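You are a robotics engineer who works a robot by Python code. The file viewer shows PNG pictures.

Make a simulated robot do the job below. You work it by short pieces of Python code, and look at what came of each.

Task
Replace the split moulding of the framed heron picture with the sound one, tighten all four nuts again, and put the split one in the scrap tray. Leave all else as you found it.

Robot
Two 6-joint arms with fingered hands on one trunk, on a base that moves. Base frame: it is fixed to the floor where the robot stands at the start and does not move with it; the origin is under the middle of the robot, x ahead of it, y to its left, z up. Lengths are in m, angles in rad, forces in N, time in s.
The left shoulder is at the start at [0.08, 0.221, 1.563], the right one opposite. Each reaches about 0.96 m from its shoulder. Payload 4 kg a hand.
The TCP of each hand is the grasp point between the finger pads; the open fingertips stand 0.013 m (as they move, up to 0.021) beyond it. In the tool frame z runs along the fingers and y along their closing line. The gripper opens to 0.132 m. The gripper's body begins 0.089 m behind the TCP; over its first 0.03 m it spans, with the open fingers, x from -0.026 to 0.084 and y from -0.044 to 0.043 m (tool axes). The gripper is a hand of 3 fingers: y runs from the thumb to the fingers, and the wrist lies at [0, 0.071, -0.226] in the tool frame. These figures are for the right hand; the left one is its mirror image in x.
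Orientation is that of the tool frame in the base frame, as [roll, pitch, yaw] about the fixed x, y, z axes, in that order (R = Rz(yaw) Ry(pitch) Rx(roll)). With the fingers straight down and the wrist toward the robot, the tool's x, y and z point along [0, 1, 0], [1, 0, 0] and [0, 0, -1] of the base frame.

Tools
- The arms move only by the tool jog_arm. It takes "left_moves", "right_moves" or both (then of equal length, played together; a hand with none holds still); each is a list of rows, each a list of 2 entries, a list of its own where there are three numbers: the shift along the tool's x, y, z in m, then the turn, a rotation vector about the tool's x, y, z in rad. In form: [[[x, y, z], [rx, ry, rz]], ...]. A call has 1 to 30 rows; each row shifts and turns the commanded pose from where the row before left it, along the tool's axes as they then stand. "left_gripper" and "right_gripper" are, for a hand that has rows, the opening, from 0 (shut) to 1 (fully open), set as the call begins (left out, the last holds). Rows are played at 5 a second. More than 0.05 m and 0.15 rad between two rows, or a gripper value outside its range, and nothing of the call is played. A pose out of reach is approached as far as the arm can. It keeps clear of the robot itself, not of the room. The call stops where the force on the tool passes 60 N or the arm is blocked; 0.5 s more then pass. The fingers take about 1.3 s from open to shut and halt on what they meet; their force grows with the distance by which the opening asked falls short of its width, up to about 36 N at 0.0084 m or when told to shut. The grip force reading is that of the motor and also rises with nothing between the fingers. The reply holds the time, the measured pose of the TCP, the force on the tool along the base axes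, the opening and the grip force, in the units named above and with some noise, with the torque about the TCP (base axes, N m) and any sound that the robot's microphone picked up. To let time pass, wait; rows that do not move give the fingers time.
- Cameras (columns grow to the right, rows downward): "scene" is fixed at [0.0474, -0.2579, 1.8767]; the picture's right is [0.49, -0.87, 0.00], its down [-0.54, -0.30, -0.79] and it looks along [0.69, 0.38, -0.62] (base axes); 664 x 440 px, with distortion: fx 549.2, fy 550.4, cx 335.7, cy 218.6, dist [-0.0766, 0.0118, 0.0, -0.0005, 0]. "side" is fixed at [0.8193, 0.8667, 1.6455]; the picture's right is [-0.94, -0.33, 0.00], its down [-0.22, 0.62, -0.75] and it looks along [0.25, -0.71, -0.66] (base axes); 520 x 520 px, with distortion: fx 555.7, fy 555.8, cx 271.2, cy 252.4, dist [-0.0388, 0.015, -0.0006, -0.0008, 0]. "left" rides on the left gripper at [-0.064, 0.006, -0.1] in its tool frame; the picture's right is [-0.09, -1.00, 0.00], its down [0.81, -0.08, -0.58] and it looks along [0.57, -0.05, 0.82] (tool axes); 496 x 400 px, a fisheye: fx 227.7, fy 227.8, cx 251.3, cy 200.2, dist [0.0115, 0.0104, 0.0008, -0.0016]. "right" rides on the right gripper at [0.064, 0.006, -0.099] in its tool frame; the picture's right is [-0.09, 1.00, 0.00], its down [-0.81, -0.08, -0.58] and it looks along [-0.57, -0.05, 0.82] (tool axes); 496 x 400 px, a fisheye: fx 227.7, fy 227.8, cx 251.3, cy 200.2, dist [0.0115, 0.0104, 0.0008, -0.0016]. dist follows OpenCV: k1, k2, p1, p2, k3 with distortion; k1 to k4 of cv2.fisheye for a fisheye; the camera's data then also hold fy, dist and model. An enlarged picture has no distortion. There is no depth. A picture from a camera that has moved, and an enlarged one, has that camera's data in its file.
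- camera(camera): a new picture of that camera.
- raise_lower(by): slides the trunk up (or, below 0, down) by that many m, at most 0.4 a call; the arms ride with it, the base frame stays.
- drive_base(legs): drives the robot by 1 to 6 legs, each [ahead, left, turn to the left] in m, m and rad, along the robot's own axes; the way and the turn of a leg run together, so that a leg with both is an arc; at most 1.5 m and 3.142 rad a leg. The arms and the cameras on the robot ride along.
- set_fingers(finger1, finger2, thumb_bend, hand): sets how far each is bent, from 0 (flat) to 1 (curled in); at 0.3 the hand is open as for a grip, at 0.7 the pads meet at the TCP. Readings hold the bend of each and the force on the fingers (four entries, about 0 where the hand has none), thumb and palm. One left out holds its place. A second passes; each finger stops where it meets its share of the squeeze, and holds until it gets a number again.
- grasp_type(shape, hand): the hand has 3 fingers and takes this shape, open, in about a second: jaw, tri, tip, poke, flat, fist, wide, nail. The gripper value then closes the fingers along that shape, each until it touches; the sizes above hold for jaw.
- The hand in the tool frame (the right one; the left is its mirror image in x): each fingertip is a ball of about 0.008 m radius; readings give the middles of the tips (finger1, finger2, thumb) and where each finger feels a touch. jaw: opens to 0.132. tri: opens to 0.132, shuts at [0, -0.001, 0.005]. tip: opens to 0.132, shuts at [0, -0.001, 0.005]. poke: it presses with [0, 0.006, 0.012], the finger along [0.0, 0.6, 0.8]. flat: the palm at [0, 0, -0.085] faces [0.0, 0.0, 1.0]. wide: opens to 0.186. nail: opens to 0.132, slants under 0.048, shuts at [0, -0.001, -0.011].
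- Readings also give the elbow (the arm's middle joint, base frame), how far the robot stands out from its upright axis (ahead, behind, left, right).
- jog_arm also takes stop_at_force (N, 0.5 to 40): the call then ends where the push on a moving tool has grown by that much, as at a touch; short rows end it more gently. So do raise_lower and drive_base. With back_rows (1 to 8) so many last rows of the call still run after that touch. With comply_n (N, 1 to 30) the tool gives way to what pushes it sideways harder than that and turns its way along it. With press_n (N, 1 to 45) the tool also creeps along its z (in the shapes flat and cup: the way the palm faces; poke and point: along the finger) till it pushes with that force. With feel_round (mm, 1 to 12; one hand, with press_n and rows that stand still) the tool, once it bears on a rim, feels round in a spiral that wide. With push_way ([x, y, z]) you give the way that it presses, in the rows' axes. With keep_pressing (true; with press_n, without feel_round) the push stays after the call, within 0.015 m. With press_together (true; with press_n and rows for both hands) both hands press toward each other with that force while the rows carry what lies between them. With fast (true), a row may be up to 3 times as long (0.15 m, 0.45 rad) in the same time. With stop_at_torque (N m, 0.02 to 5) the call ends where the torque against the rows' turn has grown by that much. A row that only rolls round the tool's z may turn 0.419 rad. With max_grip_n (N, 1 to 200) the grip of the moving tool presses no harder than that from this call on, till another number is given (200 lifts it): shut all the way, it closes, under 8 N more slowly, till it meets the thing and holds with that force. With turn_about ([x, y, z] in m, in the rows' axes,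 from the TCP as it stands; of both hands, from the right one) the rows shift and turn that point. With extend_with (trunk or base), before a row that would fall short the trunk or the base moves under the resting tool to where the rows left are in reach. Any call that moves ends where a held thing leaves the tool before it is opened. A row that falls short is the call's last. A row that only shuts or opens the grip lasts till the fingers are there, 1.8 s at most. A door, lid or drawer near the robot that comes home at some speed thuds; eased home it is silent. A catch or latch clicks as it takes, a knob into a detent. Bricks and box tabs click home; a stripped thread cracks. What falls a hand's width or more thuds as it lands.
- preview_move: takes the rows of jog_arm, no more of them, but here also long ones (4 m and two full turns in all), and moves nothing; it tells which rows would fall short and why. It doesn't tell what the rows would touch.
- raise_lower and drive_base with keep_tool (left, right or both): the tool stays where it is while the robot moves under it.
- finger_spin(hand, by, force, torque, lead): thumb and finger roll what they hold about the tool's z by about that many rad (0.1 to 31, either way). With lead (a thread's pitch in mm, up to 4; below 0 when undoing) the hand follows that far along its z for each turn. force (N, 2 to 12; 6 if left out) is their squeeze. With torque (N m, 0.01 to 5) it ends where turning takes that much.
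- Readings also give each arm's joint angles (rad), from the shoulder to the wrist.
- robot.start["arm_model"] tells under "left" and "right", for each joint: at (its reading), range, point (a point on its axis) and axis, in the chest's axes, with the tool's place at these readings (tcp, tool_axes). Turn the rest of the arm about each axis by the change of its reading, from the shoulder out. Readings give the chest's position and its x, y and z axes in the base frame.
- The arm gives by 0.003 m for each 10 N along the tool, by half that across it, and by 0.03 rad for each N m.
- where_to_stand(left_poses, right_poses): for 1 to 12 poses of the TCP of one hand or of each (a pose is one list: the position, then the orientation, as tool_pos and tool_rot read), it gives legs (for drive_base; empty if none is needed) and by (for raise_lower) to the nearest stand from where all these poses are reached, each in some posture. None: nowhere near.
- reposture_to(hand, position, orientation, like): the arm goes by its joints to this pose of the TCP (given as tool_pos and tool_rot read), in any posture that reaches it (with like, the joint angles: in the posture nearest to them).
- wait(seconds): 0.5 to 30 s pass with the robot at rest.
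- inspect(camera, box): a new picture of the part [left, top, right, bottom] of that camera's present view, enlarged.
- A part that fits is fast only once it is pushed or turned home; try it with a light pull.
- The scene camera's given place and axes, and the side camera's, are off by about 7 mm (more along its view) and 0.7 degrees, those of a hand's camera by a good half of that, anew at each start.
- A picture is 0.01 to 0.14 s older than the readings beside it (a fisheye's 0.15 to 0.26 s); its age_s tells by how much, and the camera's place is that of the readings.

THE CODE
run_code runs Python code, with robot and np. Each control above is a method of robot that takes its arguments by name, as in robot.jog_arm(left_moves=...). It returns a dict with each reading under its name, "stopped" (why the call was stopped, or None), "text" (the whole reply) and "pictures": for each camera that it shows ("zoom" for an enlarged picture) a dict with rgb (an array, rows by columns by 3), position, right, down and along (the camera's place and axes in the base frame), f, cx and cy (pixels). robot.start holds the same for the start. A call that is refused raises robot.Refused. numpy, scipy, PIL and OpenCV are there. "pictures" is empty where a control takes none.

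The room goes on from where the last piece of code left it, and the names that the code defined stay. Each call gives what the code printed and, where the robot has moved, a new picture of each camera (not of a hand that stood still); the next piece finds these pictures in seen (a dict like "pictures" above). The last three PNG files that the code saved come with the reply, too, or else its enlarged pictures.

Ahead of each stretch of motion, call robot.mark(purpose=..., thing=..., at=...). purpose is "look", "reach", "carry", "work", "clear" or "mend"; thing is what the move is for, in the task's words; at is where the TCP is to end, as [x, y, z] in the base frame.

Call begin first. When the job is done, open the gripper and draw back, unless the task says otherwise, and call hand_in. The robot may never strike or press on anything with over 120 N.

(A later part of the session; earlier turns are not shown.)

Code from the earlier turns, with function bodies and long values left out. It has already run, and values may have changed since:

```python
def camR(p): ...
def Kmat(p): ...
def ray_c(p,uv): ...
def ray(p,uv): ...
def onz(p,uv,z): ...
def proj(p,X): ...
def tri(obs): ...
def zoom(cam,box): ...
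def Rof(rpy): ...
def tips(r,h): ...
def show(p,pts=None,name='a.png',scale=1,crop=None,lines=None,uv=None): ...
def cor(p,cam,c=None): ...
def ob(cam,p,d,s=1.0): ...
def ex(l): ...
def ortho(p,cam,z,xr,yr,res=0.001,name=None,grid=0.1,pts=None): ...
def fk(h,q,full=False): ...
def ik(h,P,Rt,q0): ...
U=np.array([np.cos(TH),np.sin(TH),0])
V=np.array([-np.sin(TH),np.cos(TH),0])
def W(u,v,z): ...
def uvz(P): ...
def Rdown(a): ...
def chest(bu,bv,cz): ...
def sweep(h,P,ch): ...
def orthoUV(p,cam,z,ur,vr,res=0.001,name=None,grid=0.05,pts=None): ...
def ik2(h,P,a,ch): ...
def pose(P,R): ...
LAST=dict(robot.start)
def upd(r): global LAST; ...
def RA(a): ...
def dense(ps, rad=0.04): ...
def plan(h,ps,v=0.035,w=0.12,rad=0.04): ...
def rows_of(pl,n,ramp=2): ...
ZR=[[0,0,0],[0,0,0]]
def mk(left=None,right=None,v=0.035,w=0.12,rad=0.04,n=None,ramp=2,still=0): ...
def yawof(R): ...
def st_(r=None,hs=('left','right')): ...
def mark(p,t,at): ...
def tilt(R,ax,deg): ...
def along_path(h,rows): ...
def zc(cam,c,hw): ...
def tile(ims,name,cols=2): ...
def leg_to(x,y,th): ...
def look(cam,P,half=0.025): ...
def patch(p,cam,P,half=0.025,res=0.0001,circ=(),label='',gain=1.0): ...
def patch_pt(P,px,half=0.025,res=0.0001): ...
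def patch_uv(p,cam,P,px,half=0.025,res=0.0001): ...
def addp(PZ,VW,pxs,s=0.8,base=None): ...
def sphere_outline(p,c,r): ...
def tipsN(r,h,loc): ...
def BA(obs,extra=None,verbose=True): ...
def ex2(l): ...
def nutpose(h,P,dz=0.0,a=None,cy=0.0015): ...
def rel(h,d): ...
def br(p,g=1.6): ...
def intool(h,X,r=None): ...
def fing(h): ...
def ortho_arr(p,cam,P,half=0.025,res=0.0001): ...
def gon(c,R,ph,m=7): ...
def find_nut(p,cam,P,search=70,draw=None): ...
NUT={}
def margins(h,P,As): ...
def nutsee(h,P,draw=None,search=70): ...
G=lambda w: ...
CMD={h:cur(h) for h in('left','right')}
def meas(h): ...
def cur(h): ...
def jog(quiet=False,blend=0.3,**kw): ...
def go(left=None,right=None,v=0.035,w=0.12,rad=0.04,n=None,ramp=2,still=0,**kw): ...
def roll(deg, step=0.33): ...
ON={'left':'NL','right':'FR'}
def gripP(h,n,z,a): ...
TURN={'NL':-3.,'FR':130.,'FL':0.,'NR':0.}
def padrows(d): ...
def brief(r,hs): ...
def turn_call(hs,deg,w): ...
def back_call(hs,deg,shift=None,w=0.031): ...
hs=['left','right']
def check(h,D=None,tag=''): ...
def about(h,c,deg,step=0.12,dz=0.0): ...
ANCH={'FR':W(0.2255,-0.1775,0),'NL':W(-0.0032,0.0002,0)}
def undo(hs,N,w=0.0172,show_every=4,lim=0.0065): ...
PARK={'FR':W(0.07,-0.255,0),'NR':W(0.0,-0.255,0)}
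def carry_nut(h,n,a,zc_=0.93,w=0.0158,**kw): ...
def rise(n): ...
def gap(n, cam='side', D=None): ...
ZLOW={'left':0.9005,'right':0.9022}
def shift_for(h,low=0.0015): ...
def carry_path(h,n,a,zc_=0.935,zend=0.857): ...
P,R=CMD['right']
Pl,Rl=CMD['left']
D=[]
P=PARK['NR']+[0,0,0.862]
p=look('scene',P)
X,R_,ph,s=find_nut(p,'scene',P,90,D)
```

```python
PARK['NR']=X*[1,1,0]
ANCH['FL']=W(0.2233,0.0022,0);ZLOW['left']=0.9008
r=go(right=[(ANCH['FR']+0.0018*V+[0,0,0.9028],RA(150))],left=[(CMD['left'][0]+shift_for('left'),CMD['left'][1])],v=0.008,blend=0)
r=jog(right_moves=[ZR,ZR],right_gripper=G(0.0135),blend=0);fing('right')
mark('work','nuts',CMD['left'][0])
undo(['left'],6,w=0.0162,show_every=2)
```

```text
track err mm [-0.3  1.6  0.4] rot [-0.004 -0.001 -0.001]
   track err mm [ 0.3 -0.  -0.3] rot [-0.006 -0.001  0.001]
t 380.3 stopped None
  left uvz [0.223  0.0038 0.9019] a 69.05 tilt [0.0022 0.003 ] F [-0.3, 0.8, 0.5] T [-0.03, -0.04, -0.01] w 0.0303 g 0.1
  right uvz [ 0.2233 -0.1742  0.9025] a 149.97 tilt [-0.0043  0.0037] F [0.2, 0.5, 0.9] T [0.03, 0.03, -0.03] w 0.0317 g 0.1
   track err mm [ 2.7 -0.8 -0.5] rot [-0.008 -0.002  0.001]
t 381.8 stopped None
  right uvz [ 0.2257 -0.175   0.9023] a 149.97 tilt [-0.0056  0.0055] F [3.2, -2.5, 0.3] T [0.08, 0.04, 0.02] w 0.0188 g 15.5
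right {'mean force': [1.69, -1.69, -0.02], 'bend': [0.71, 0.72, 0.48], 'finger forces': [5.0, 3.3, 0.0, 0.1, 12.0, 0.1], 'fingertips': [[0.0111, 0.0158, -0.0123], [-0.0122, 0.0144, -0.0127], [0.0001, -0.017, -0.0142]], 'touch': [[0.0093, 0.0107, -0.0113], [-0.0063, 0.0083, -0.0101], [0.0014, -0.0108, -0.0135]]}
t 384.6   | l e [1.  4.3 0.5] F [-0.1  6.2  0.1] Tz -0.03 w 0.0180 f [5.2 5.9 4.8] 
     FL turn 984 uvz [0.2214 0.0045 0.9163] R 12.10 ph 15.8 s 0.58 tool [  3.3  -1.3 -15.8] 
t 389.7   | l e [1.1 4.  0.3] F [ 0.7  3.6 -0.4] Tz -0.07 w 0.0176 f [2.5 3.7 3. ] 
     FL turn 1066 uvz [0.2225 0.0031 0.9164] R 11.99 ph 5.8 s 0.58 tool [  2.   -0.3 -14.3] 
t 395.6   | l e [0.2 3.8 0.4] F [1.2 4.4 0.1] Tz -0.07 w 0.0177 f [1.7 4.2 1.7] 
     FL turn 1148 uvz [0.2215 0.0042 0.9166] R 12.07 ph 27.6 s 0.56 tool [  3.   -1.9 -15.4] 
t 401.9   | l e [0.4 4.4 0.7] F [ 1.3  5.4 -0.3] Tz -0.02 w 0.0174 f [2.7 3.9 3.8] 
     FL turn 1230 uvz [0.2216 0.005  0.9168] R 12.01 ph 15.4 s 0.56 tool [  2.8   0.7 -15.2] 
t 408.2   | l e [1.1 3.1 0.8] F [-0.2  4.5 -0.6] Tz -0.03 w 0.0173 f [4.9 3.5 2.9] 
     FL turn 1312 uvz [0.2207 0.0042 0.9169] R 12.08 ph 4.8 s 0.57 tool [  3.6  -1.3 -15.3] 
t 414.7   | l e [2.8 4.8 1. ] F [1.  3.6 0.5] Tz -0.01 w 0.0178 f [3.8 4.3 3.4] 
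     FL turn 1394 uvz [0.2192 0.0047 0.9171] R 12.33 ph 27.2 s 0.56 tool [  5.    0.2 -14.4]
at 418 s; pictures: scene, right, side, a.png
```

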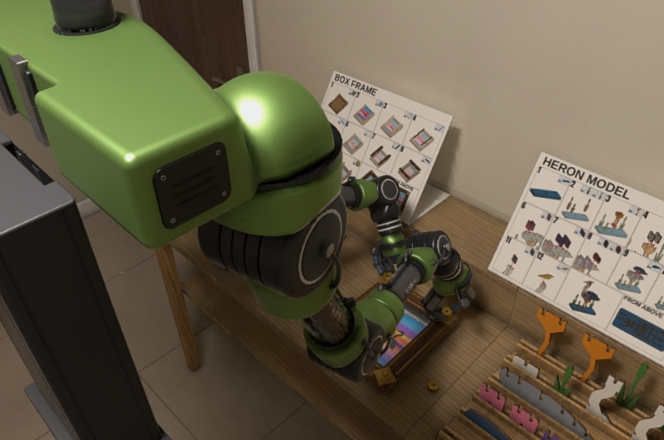

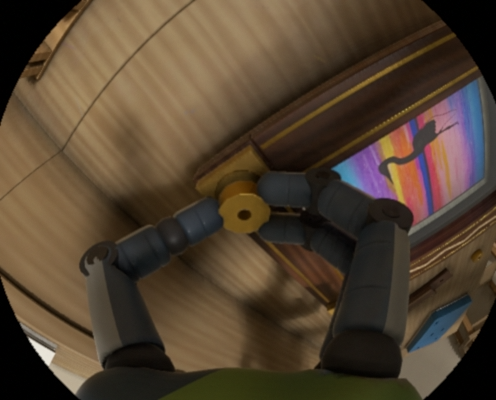

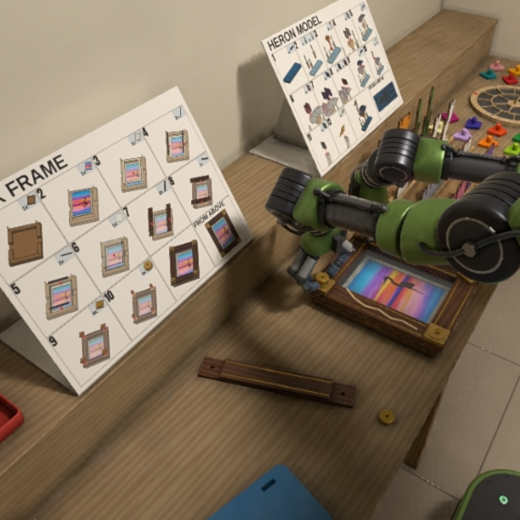

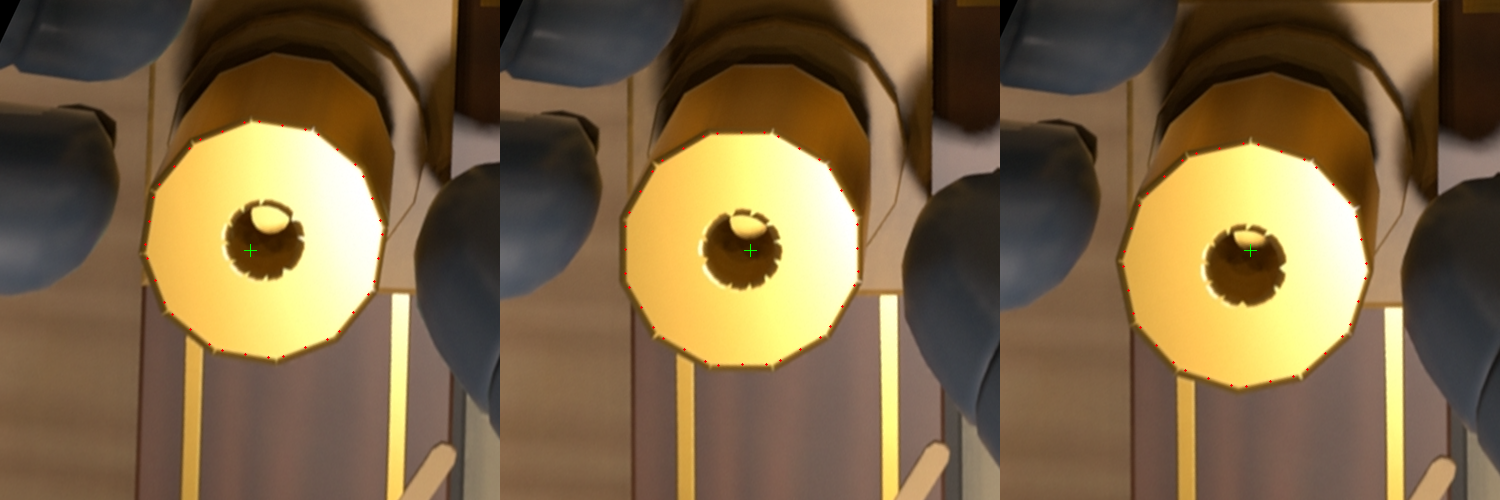

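```python
ANCH['FL']=W(0.2207,0.0030,0)
r=go(left=[(ANCH['FL']+[0,0,0.9018],CMD['left'][1])],n=1,blend=0)
r=turn_call(['left'],{'left':82},0.0135)
mark('carry','nuts',CMD['left'][0]+[0,0,0.02])
up=[[[0,0,-0.002],[0,0,0]]]*3+[ZR,ZR]
r=jog(left_moves=up,right_moves=up,stop_at_force=4,blend=0);fing('left');fing('right')
tile([show(br(zoom(h,[180,120,320,260]),1.3),None,None) for h in hs],'a.png')
```

```text
track err mm [-0.1  0.8  0.6] rot [-0.006 -0.     0.   ]
t 418.8 stopped None
  left uvz [0.2206 0.0038 0.9024] a 69.00 tilt [0.002  0.0052] F [0.1, 0.7, 0.0] T [0.0, -0.02, 0.03] w 0.0305 g 0.0
t 421.4   | l e [1.2 2.1 1.3] F [ 0.8 -0.4  0.3] Tz 0.00 w 0.0183 f [ 5.9  5.7 11. ] 
   track err mm [0.3 1.4 0.4] rot [-0.002 -0.004  0.003]
   track err mm [ 0.7  0.3 -1.3] rot [-0.008 -0.001  0.001]
t 422.8 stopped None
  left uvz [0.221  0.0044 0.9082] a 150.83 tilt [0.0006 0.0043] F [-0.4, -0.1, -0.5] T [-0.03, 0.01, 0.01] w 0.0164 g 14.0
  right uvz [ 0.2238 -0.1738  0.9075] a 149.97 tilt [-0.0061  0.0047] F [0.0, 0.7, -1.0] T [-0.02, 0.03, -0.01] w 0.0186 g 10.6
left {'mean force': [-0.06, 0.26, -0.48], 'bend': [0.72, 0.72, 0.51], 'finger forces': [6.6, 7.3, 0.0, 0.1, 11.2, 0.0], 'fingertips': [[-0.0121, 0.0152, -0.0116], [0.013, 0.0154, -0.0119], [0.0005, -0.0164, -0.0135]], 'touch': [[-0.0067, 0.0112, -0.0119], [0.0076, 0.0106, -0.0123], [-0.0015, -0.0104, -0.0131]]}
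right {'mean force': [0.48, 0.43, -0.33], 'bend': [0.71, 0.72, 0.49], 'finger forces': [5.3, 4.0, 0.0, 0.0, 7.6, 0.0], 'fingertips': [[0.0116, 0.0156, -0.0109], [-0.0116, 0.0147, -0.0126], [0.0005, -0.0176, -0.0132]], 'touch': [[0.0081, 0.0117, -0.0123], [-0.0064, 0.0085, -0.009], [0.0013, -0.0101, -0.0124]]}
at 423 s; pictures: scene, right, left, side, a.png
```

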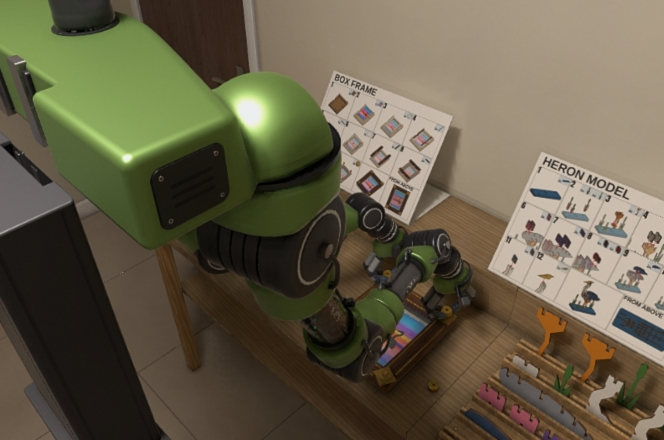

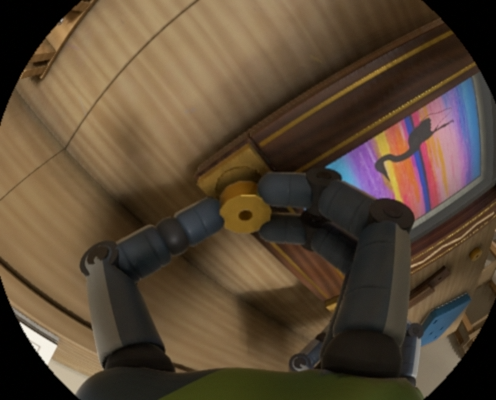

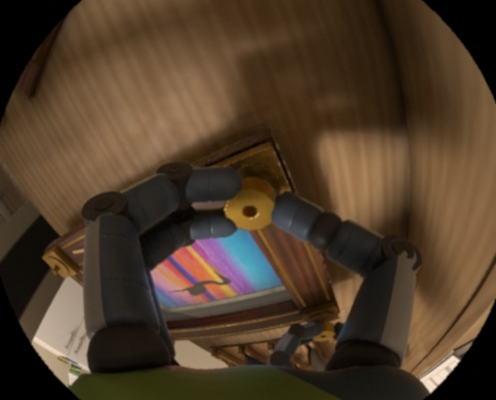

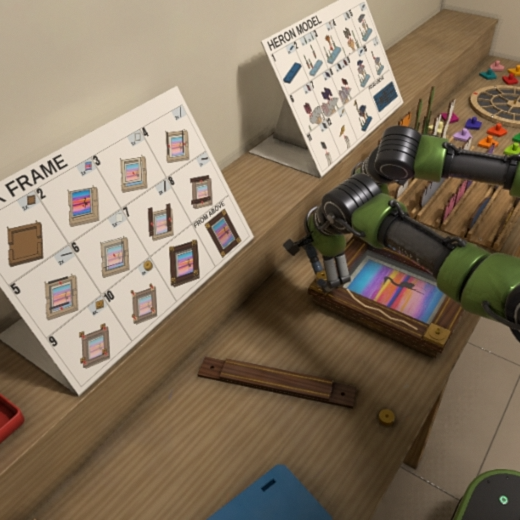

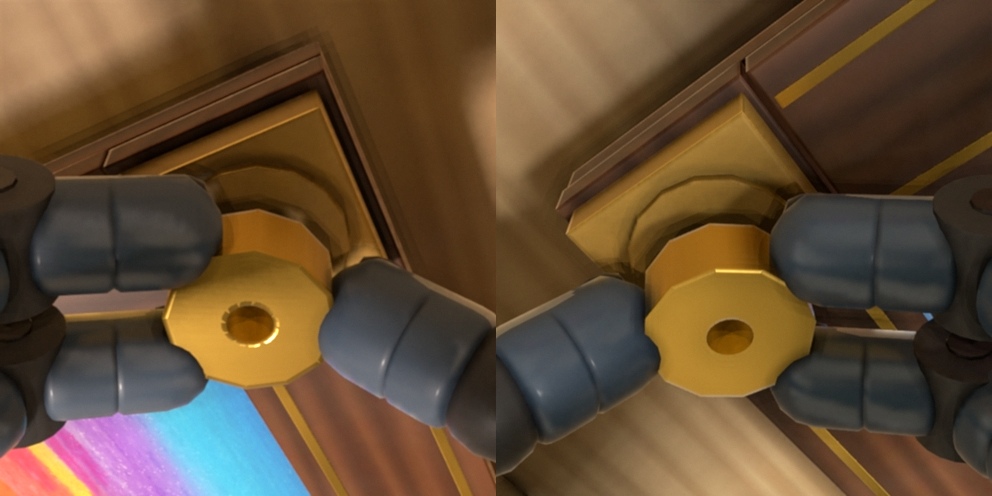

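```python
PARK['FL']=W(0.0,0.253,0)
mark('carry','nuts',PARK['FL']+[0,0,0.85])
Pl,Rl=CMD['left'];Pr,Rr=CMD['right']
r=go(left=[(Pl*[1,1,0]+[0,0,0.94],Rl),(PARK['FL']+[0,0,0.905],RA(102)),(PARK['FL']+[0,0,0.854],RA(100))],right=[(Pr*[1,1,0]+[0,0,0.94],Rr),(PARK['FR']+[0,0,0.925],RA(164)),(PARK['FR']+[0,0,0.855],RA(165))],v=0.03,w=0.13,rad=[0.014,0.025],ramp=3)
dl,dr=meas('left')[0][2]-0.8487,meas('right')[0][2]-0.8492
r=jog(left_moves=[[[0,0,dl/3],[0,0,0]]]*3,right_moves=[[[0,0,dr/3],[0,0,0]]]*3,stop_at_force=2.5,blend=0);fing('left');fing('right')
tile([show(br(zoom(h,[160,110,340,290]),1.3),None,None) for h in hs],'a.png')
```

```text
track err mm [ 0.7  4.2 -0.1] rot [-0.007  0.001  0.003]
   track err mm [ 0.9  0.9 -1.5] rot [-0.003 -0.002  0.   ]
t 426.7 stopped None
  left uvz [0.0007 0.2572 0.8539] a 99.82 tilt [-0.0021  0.0063] F [1.0, -0.6, -0.3] T [0.0, -0.01, -0.02] w 0.0159 g 11.0
  right uvz [ 0.0009 -0.2541  0.8535] a 164.98 tilt [-0.002   0.0026] F [0.0, 0.8, -0.5] T [0.01, 0.02, -0.02] w 0.0187 g 10.3
   track err mm [0.7 0.9 0.5] rot [-0.005  0.001  0.002]
   track err mm [0.1 1.1 0.5] rot [-0.002 -0.001  0.   ]
t 428.4 stopped None
  left uvz [0.0009 0.2552 0.8493] a 99.82 tilt [-0.0021  0.0063] F [0.3, -0.1, -0.7] T [0.01, -0.04, -0.01] w 0.0159 g 11.3
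  right uvz [ 0.0004 -0.2537  0.8508] a 164.98 tilt [-0.002   0.0026] F [0.0, -0.1, -1.1] T [0.03, -0.03, -0.06] w 0.0187 g 10.4
left {'bend': [0.72, 0.72, 0.51], 'finger forces': [5.4, 5.1, 0.0, 0.0, 7.5, 0.0], 'fingertips': [[-0.0121, 0.0152, -0.0116], [0.013, 0.0154, -0.0119], [0.0005, -0.0164, -0.0135]], 'touch': [[-0.0068, 0.0125, -0.012], [0.0076, 0.0106, -0.0122], [-0.0013, -0.0083, -0.013]]}
right {'bend': [0.71, 0.72, 0.49], 'finger forces': [5.0, 3.1, 0.0, 0.1, 7.0, 0.0], 'fingertips': [[0.0119, 0.0159, -0.0118], [-0.0116, 0.0136, -0.0132], [0.0005, -0.0176, -0.0132]], 'touch': [[0.0087, 0.0114, -0.0122], [-0.007, 0.0089, -0.0094], [0.0009, -0.0111, -0.0126]]}
at 428 s; pictures: scene, right, left, side, a.png
```

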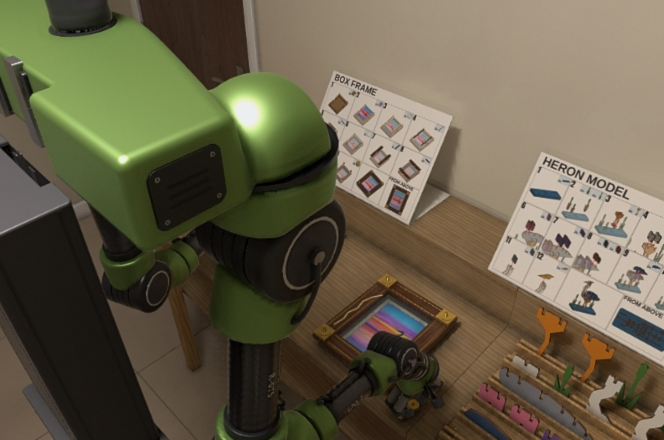

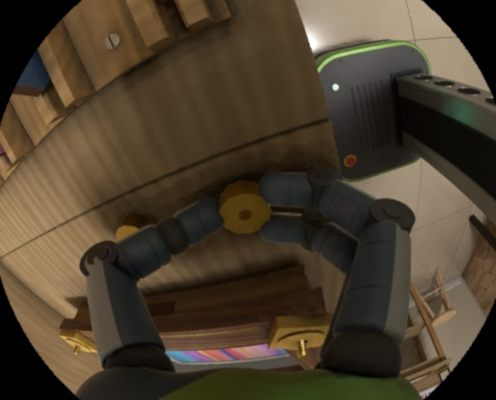

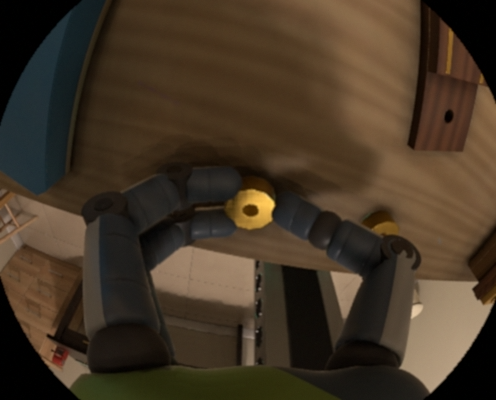

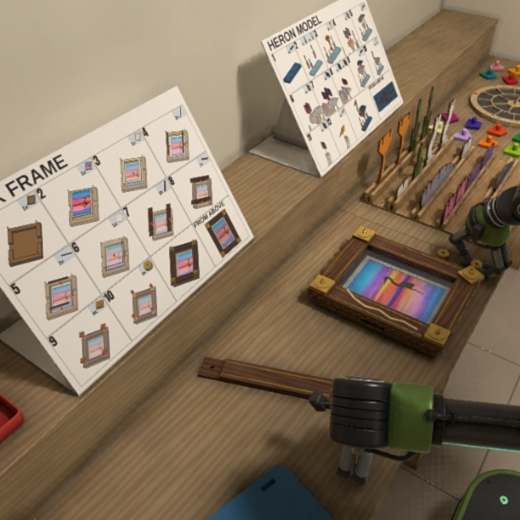

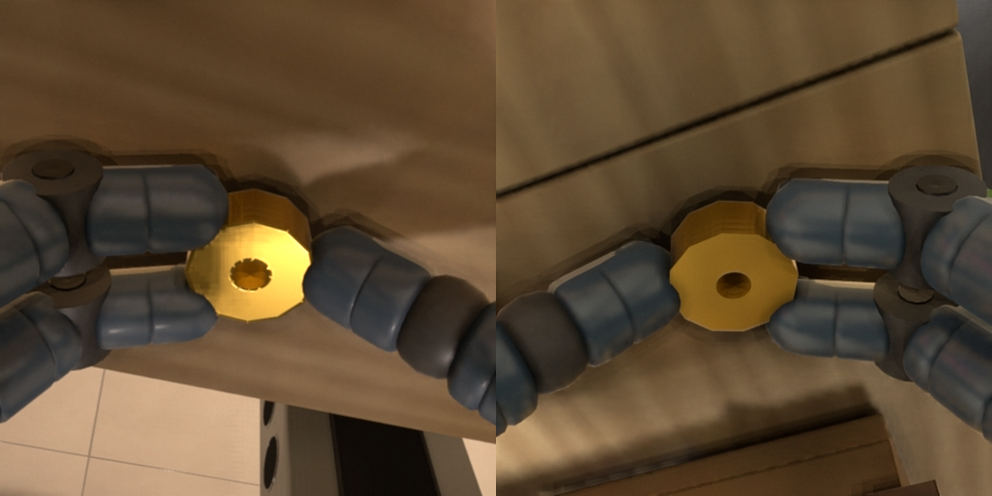

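```python
STUD={'NL':W(-0.007,0.003,0.9137),'FL':W(0.222,0.004,0.9137),'FR':W(0.223,-0.176,0.9137),'NR':W(-0.006,-0.177,0.9137)}
tile([show(br(look('side',STUD[n]-[0,0,0.012],0.04),1.2),None,None) for n in STUD],'a.png')
PS={n:look('side',STUD[n]-[0,0,0.008]) for n in STUD};PC={n:look('scene',STUD[n]-[0,0,0.008]) for n in('NL','FL','FR')}
tile([patch(PS[n],'side',STUD[n],label='side '+n,gain=1.2) for n in STUD]+[patch(PC[n],'scene',STUD[n],label='scene '+n,gain=1.3) for n in PC],'b.png',4)
```

```text
at 428 s; pictures: a.png, b.png
```

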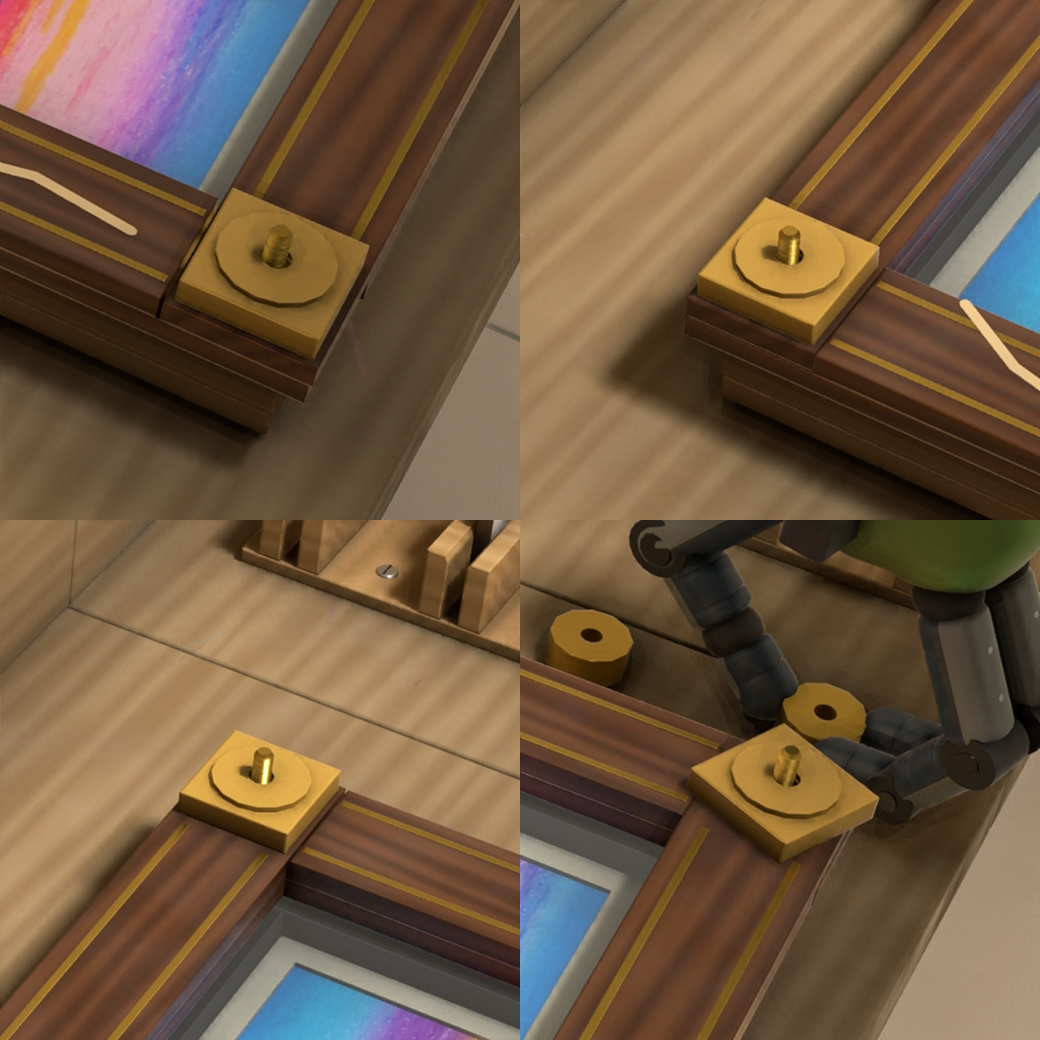

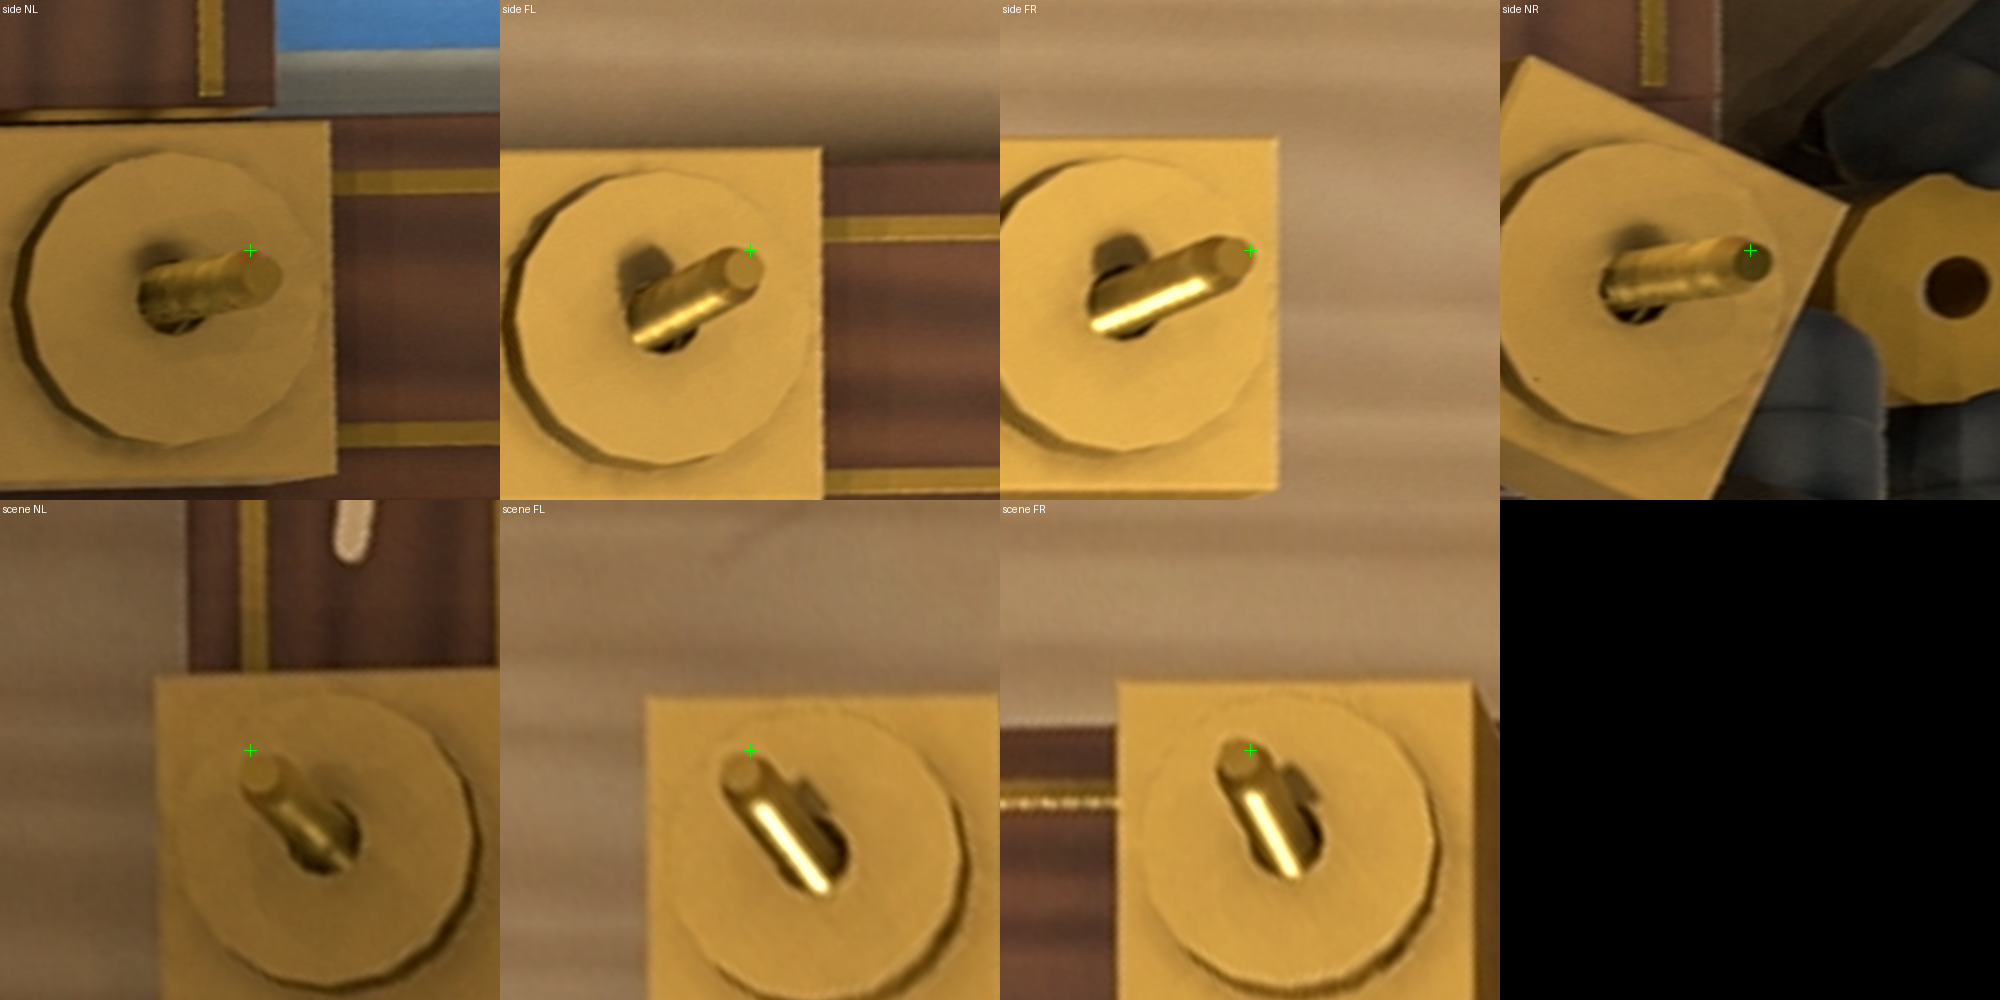

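```python
STUD={'NL':W(-0.0096,0.0019,0.9137),'FL':W(0.2197,0.0048,0.9137),'FR':W(0.222,-0.1747,0.9137),'NR':W(-0.0072,-0.1773,0.9137)}
def frame_yaw():
    d=STUD['FL']-STUD['NL']+STUD['FR']-STUD['NR'];e=STUD['FL']-STUD['FR']+STUD['NL']-STUD['NR']
    return (np.degrees(np.arctan2(d@V,d@U))*0.229**2+np.degrees(np.arctan2(-e@U,e@V))*0.18**2)/(0.229**2+0.18**2)
FY=frame_yaw();print(FY)
CF=(STUD['FL']+STUD['FR'])/2*[1,1,0];CN=(STUD['NL']+STUD['NR'])/2*[1,1,0];CL=(STUD['NL']+STUD['FL'])/2*[1,1,0]
print(margins('right',CF+[0,0,0.894],[170,181]),margins('right',CF+[0,0,0.94],[181]),margins('right',W(0.21,-0.265,0.866),[90]),margins('right',W(0.21,-0.265,0.94),[90]))
mark('clear','nuts',PARK['FR']+[0,0,0.92])
r=jog(quiet=True,left_moves=[ZR,ZR,ZR],right_moves=[[[0,0,0.001],[0,0,0]],ZR,ZR],left_gripper=G(0.033),right_gripper=G(0.033),blend=0)
Pl,Rl=CMD['left'];Pr,Rr=CMD['right']
mark('reach','far short moulding',CF+[0,0,0.894])
r=go(left=[(Pl*[1,1,0]+[0,0,0.9],Rl),(W(0.105,0.16,0.93),RA(92))],right=[(Pr*[1,1,0]+[0,0,0.93],Rr),(CF+[0,0,0.945],RA(180+FY))],v=0.035,rad=0.035)
upd(robot.grasp_type(shape='jaw',hand='right'));upd(robot.grasp_type(shape='jaw',hand='left'))
r=go(right=[(CF+[0,0,0.918],RA(180+FY))],left=[CMD['left']],v=0.015,still=2,right_gripper=G(0.058),left_gripper=G(0.058));fing('right')
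D=[]
for n,cam in(('FL','side'),('FR','side'),('NL','side')):
    P=PARK[n]+[0,0,0.862];p=look(cam,P);X,R_,ph,s=find_nut(p,cam,P,90,D);print('parked',n,uvz(X),R_,s)
tile(D,'a.png',3)
```

```text
0.7114897273913855
{170: 0.56, 181: 0.29} {181: 0.24} {90: 0.57} {90: 0.37}
   track err mm [0.9 2.2 1.1] rot [-0.006 -0.002  0.001]
   track err mm [ 0.4  1.1 -0.9] rot [ 0.002 -0.002  0.001]
t 432.6 stopped None
  left uvz [0.1059 0.1622 0.9311] a 91.91 tilt [0.0018 0.0057] F [0.5, 0.3, -0.9] T [-0.05, -0.03, 0.01] w 0.0333 g 0.0
  right uvz [ 0.2212 -0.0838  0.9441] a 180.68 tilt [0.0016 0.002 ] F [0.3, 0.3, -0.2] T [0.01, -0.04, 0.01] w 0.0339 g 0.1
   track err mm [0.8 1.7 0.6] rot [-0.004 -0.001  0.001]
   track err mm [-0.3 -0.6  0.8] rot [ 0.002 -0.002  0.001]
t 436.2 stopped None
  left uvz [0.106  0.1623 0.9309] a 91.91 tilt [0.0018 0.0057] F [0.4, -0.2, 0.0] T [0.02, -0.01, 0.02] w 0.055 g 0.2
  right uvz [ 0.2205 -0.0856  0.9188] a 180.68 tilt [0.0016 0.002 ] F [0.0, 0.3, 0.3] T [-0.01, 0.03, -0.01] w 0.055 g 0.0
right {'mean force': [0.13, 0.1, -0.15], 'bend': [0.53, 0.53, 0.54], 'finger forces': [0.0, 0.0, 0.0, 0.1, 0.0, 0.0], 'fingertips': [[0.0118, 0.0362, 0.0047], [-0.0119, 0.0366, 0.0056], [0.0004, -0.035, 0.0038]]}
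parked FL [0.0025 0.2582 0.862 ] 0.012498524160963986 0.3897366485244939
parked FR [-0.0013 -0.2546  0.862 ] 0.01256392960154344 0.32079647541053513
parked NL [-0.0013  0.1731  0.862 ] 0.01234382363804322 0.3315549450551097
at 436 s; pictures: scene, right, left, side, a.png
```

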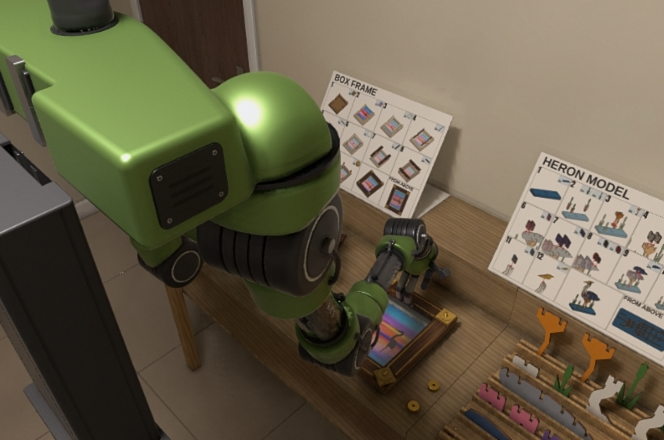

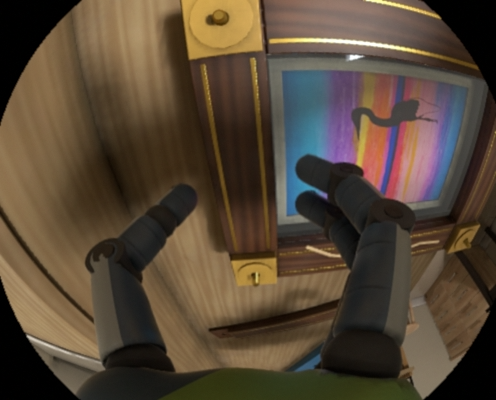

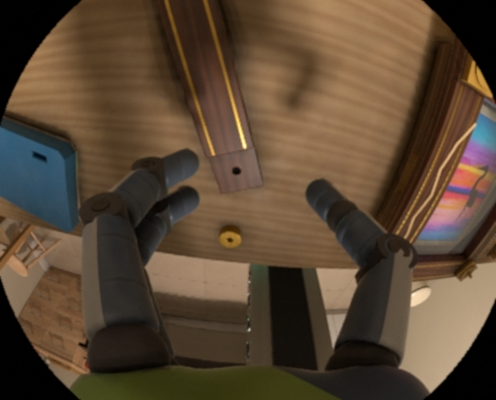

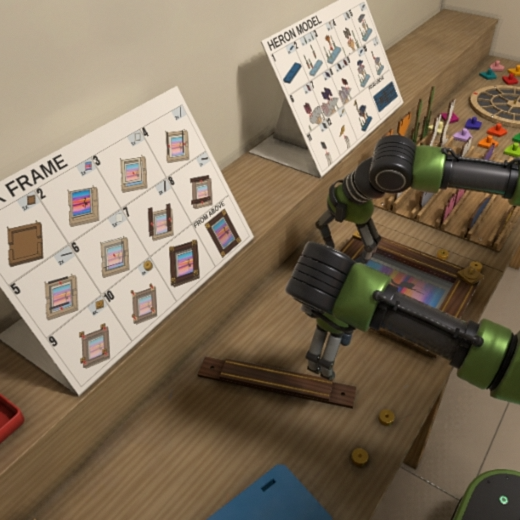

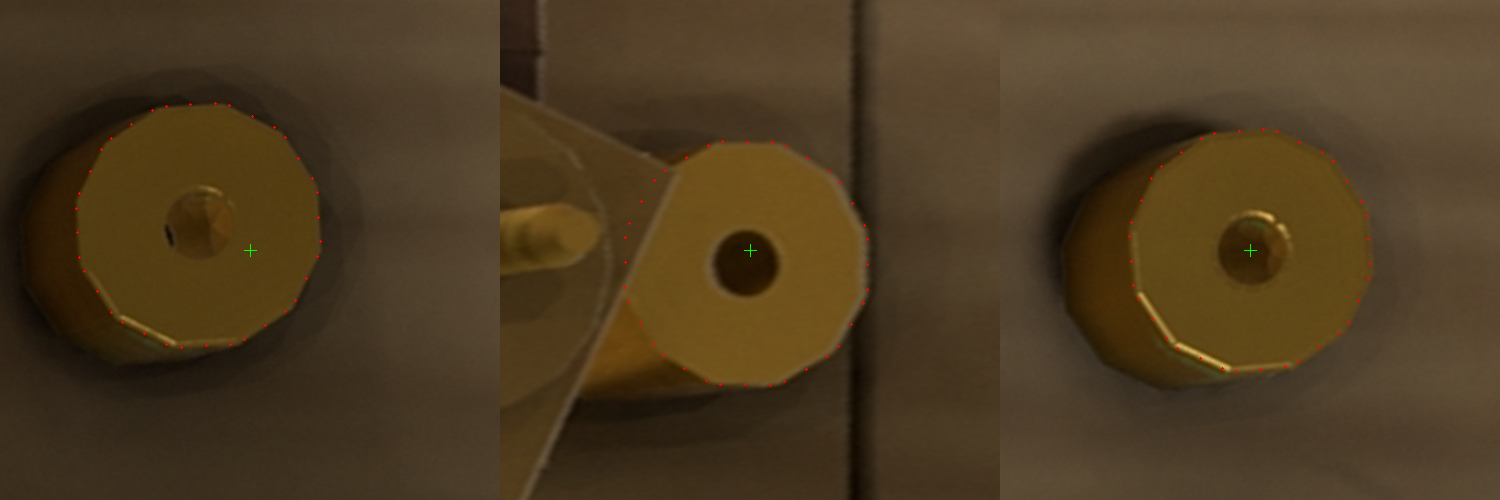

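```python
PARK['FL']=W(0.0025,0.2582,0);PARK['FR']=W(-0.0013,-0.2546,0)
pz={n:look('right',STUD[n]-[0,0,0.006],0.035) for n in('FL','FR')}
tile([patch(pz[n],'right',STUD[n],circ=(0.0019,),label=n+' stud',gain=1.2) for n in pz]+[patch(pz[n],'right',STUD[n]*[1,1,0]+[0,0,0.894],label=n+' z .894',gain=1.2) for n in pz],'a.png',2)
p=zoom('right',[170,20,330,280]);orthoUV(p,'right',0.894,(0.17,0.27),(-0.21,0.04),0.00025,'b.png',grid=0.02)
```

```text
at 436 s; pictures: a.png, b.png
```

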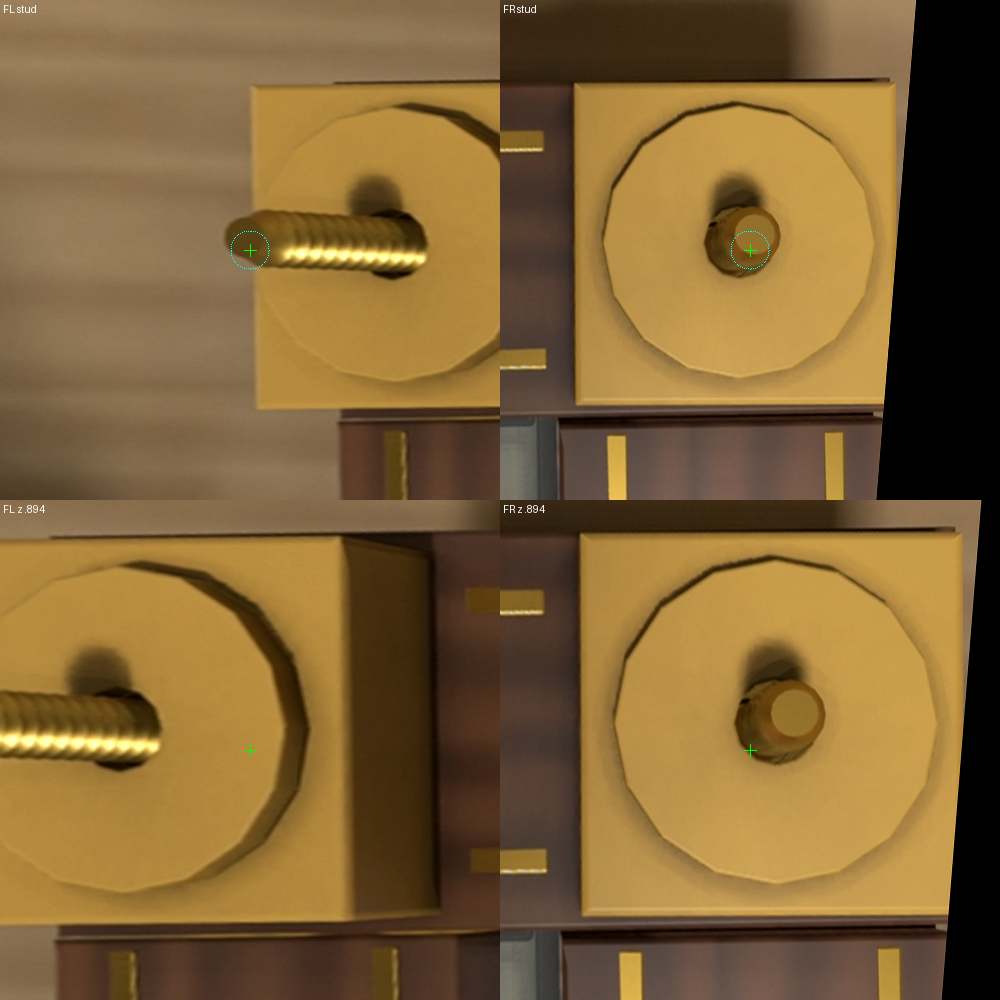

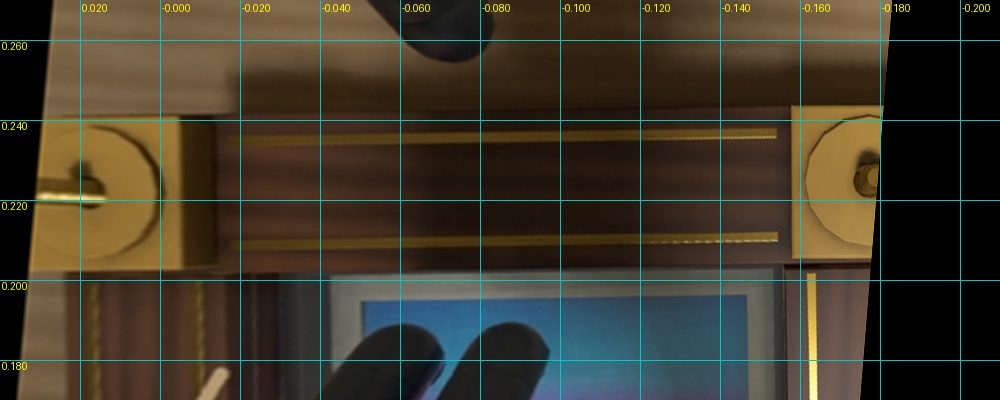

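```python
T=W(0.2231,-0.085,0.8942)
r=go(right=[(T+[0,0,0.012],RA(180+FY)),(T,RA(180+FY))],v=0.008,still=1,stop_at_force=3,blend=0);fing('right')
if not r['stopped']:
    r=jog(right_moves=[ZR,ZR,ZR],right_gripper=G(0.033),max_grip_n=15,blend=0);fing('right')
q=cor(zoom('right',[150,110,350,290]),'right')
tile([show(br(q,1.5),tips(LAST,'right'),None,lines=[sphere_outline(q,c_,0.008) for c_ in tips(LAST,'right')]),show(br(look('side',T,0.07),1.3),None,None)],'a.png')
```

```text
track err mm [-0.   1.9  0.5] rot [ 0.002 -0.002  0.001]
t 437.8 stopped None
  right uvz [ 0.2231 -0.0831  0.8947] a 180.68 tilt [0.0016 0.002 ] F [-0.2, 0.5, -0.3] T [0.0, -0.03, -0.02] w 0.0582 g 0.0
right {'bend': [0.52, 0.52, 0.52], 'finger forces': [0.0, 0.0, 0.0, 0.0, 0.1, 0.0], 'fingertips': [[0.012, 0.0368, 0.0054], [-0.0122, 0.038, 0.0058], [-0.0002, -0.0389, 0.0037]]}
   track err mm [-0.3  1.8  0.1] rot [ 0.002 -0.002  0.001]
t 439.3 stopped None
  right uvz [ 0.2228 -0.0832  0.8943] a 180.68 tilt [0.0016 0.002 ] F [-1.4, 0.8, -0.2] T [0.03, -0.02, -0.05] w 0.0373 g 14.4
right {'mean force': [0.05, 0.12, -0.1], 'bend': [0.59, 0.59, 0.59], 'finger forces': [6.9, 6.1, 0.0, 0.0, 13.0, 0.0], 'fingertips': [[0.0127, 0.026, 0.0047], [-0.0115, 0.025, 0.0051], [0.0004, -0.025, 0.0034]], 'touch': [[0.0107, 0.0212, 0.0048], [-0.0123, 0.0213, 0.0058], [-0.0004, -0.0184, 0.004]]}
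at 439 s; pictures: scene, right, side, a.png
```

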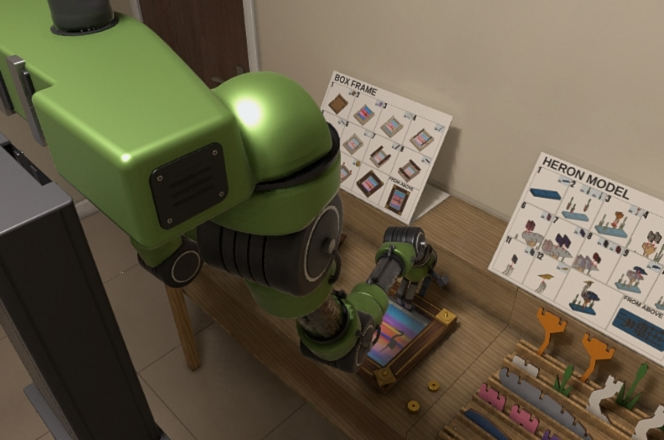

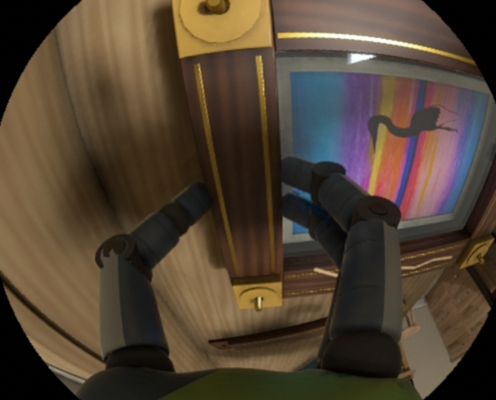

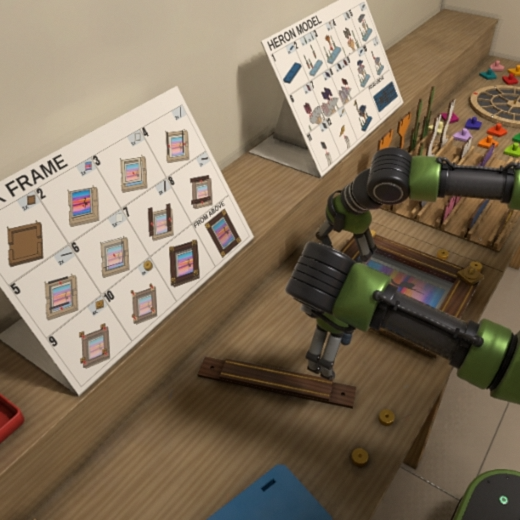

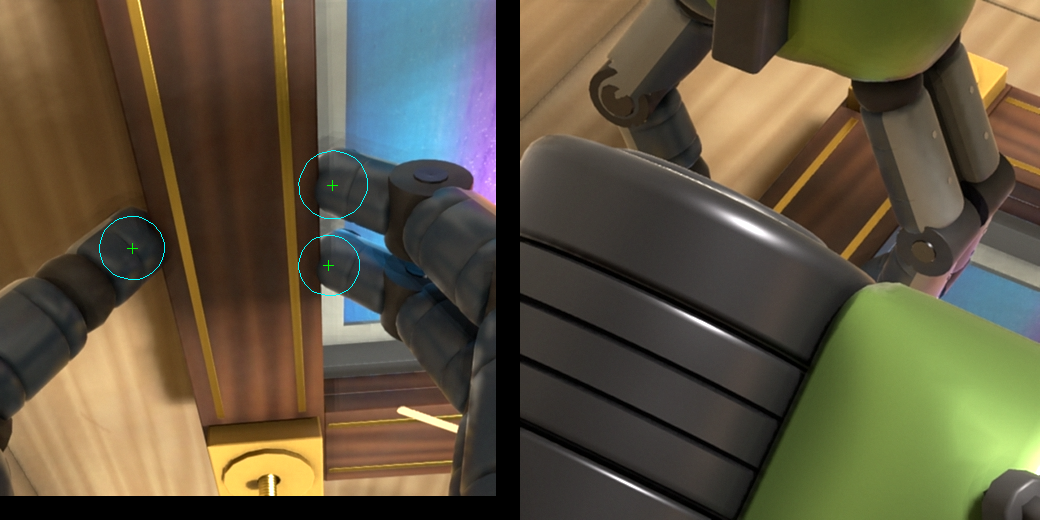

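```python
def ends(h='right'):
    return [zoom(h,[175,0,285,70]),zoom(h,[222,265,298,330])] if h=='right' else [zoom(h,[225,0,335,70]),zoom(h,[205,265,285,335])]
E0=ends();POSE_FAR=meas('right')
mark('carry','far short moulding',CF+[0,0,0.94])
r=jog(right_moves=[[[0,0,-0.005],[0,0,0]]]*4+[ZR],stop_at_force=6,blend=0);fing('right')
E1=ends()
if not r['stopped']:
    r=jog(right_moves=[[[0,0,-0.005],[0,0,0]]]*4+[ZR,ZR],stop_at_force=6,blend=0);fing('right')
E2=ends()
tile([show(br(e,1.2),None,None) for E in(E0,E1,E2) for e in E],'a.png',2)
```

```text
track err mm [ 0.3  0.8 -0.1] rot [ 0.002 -0.002  0.001]
t 440.9 stopped None
  right uvz [ 0.2234 -0.0842  0.9141] a 180.68 tilt [0.0016 0.002 ] F [0.1, 0.4, -0.7] T [-0.05, 0.01, -0.02] w 0.0333 g 3.9
right {'bend': [0.6, 0.6, 0.6], 'finger forces': [1.9, 1.4, 0.1, 0.0, 3.0, 0.0], 'fingertips': [[0.0118, 0.0241, 0.0049], [-0.0119, 0.0249, 0.0046], [0.0001, -0.0224, 0.0025]], 'touch': [[0.0124, 0.0207, 0.0048], [-0.0124, 0.0212, 0.0052], [-0.0001, -0.0191, 0.0031]]}
   track err mm [ 1.4  0.9 -8. ] rot [ 0.002 -0.002  0.001]
t 442.2 stopped stopped in row 4 (right hand): the held thing left the tool; the commanded pose is now the measured one
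  right uvz [ 0.2245 -0.0841  0.9262] a 180.68 tilt [0.0016 0.002 ] F [-0.5, -0.3, 0.3] T [-0.02, 0.0, -0.04] w 0.033 g 0.0
right {'bend': [0.6, 0.6, 0.6], 'finger forces': [0.1, 0.0, 0.0, 0.0, 0.1, 0.1], 'fingertips': [[0.0121, 0.0253, 0.0048], [-0.0125, 0.025, 0.0056], [-0.0002, -0.0248, 0.0048]]}
at 442 s; pictures: scene, right, side, a.png
```

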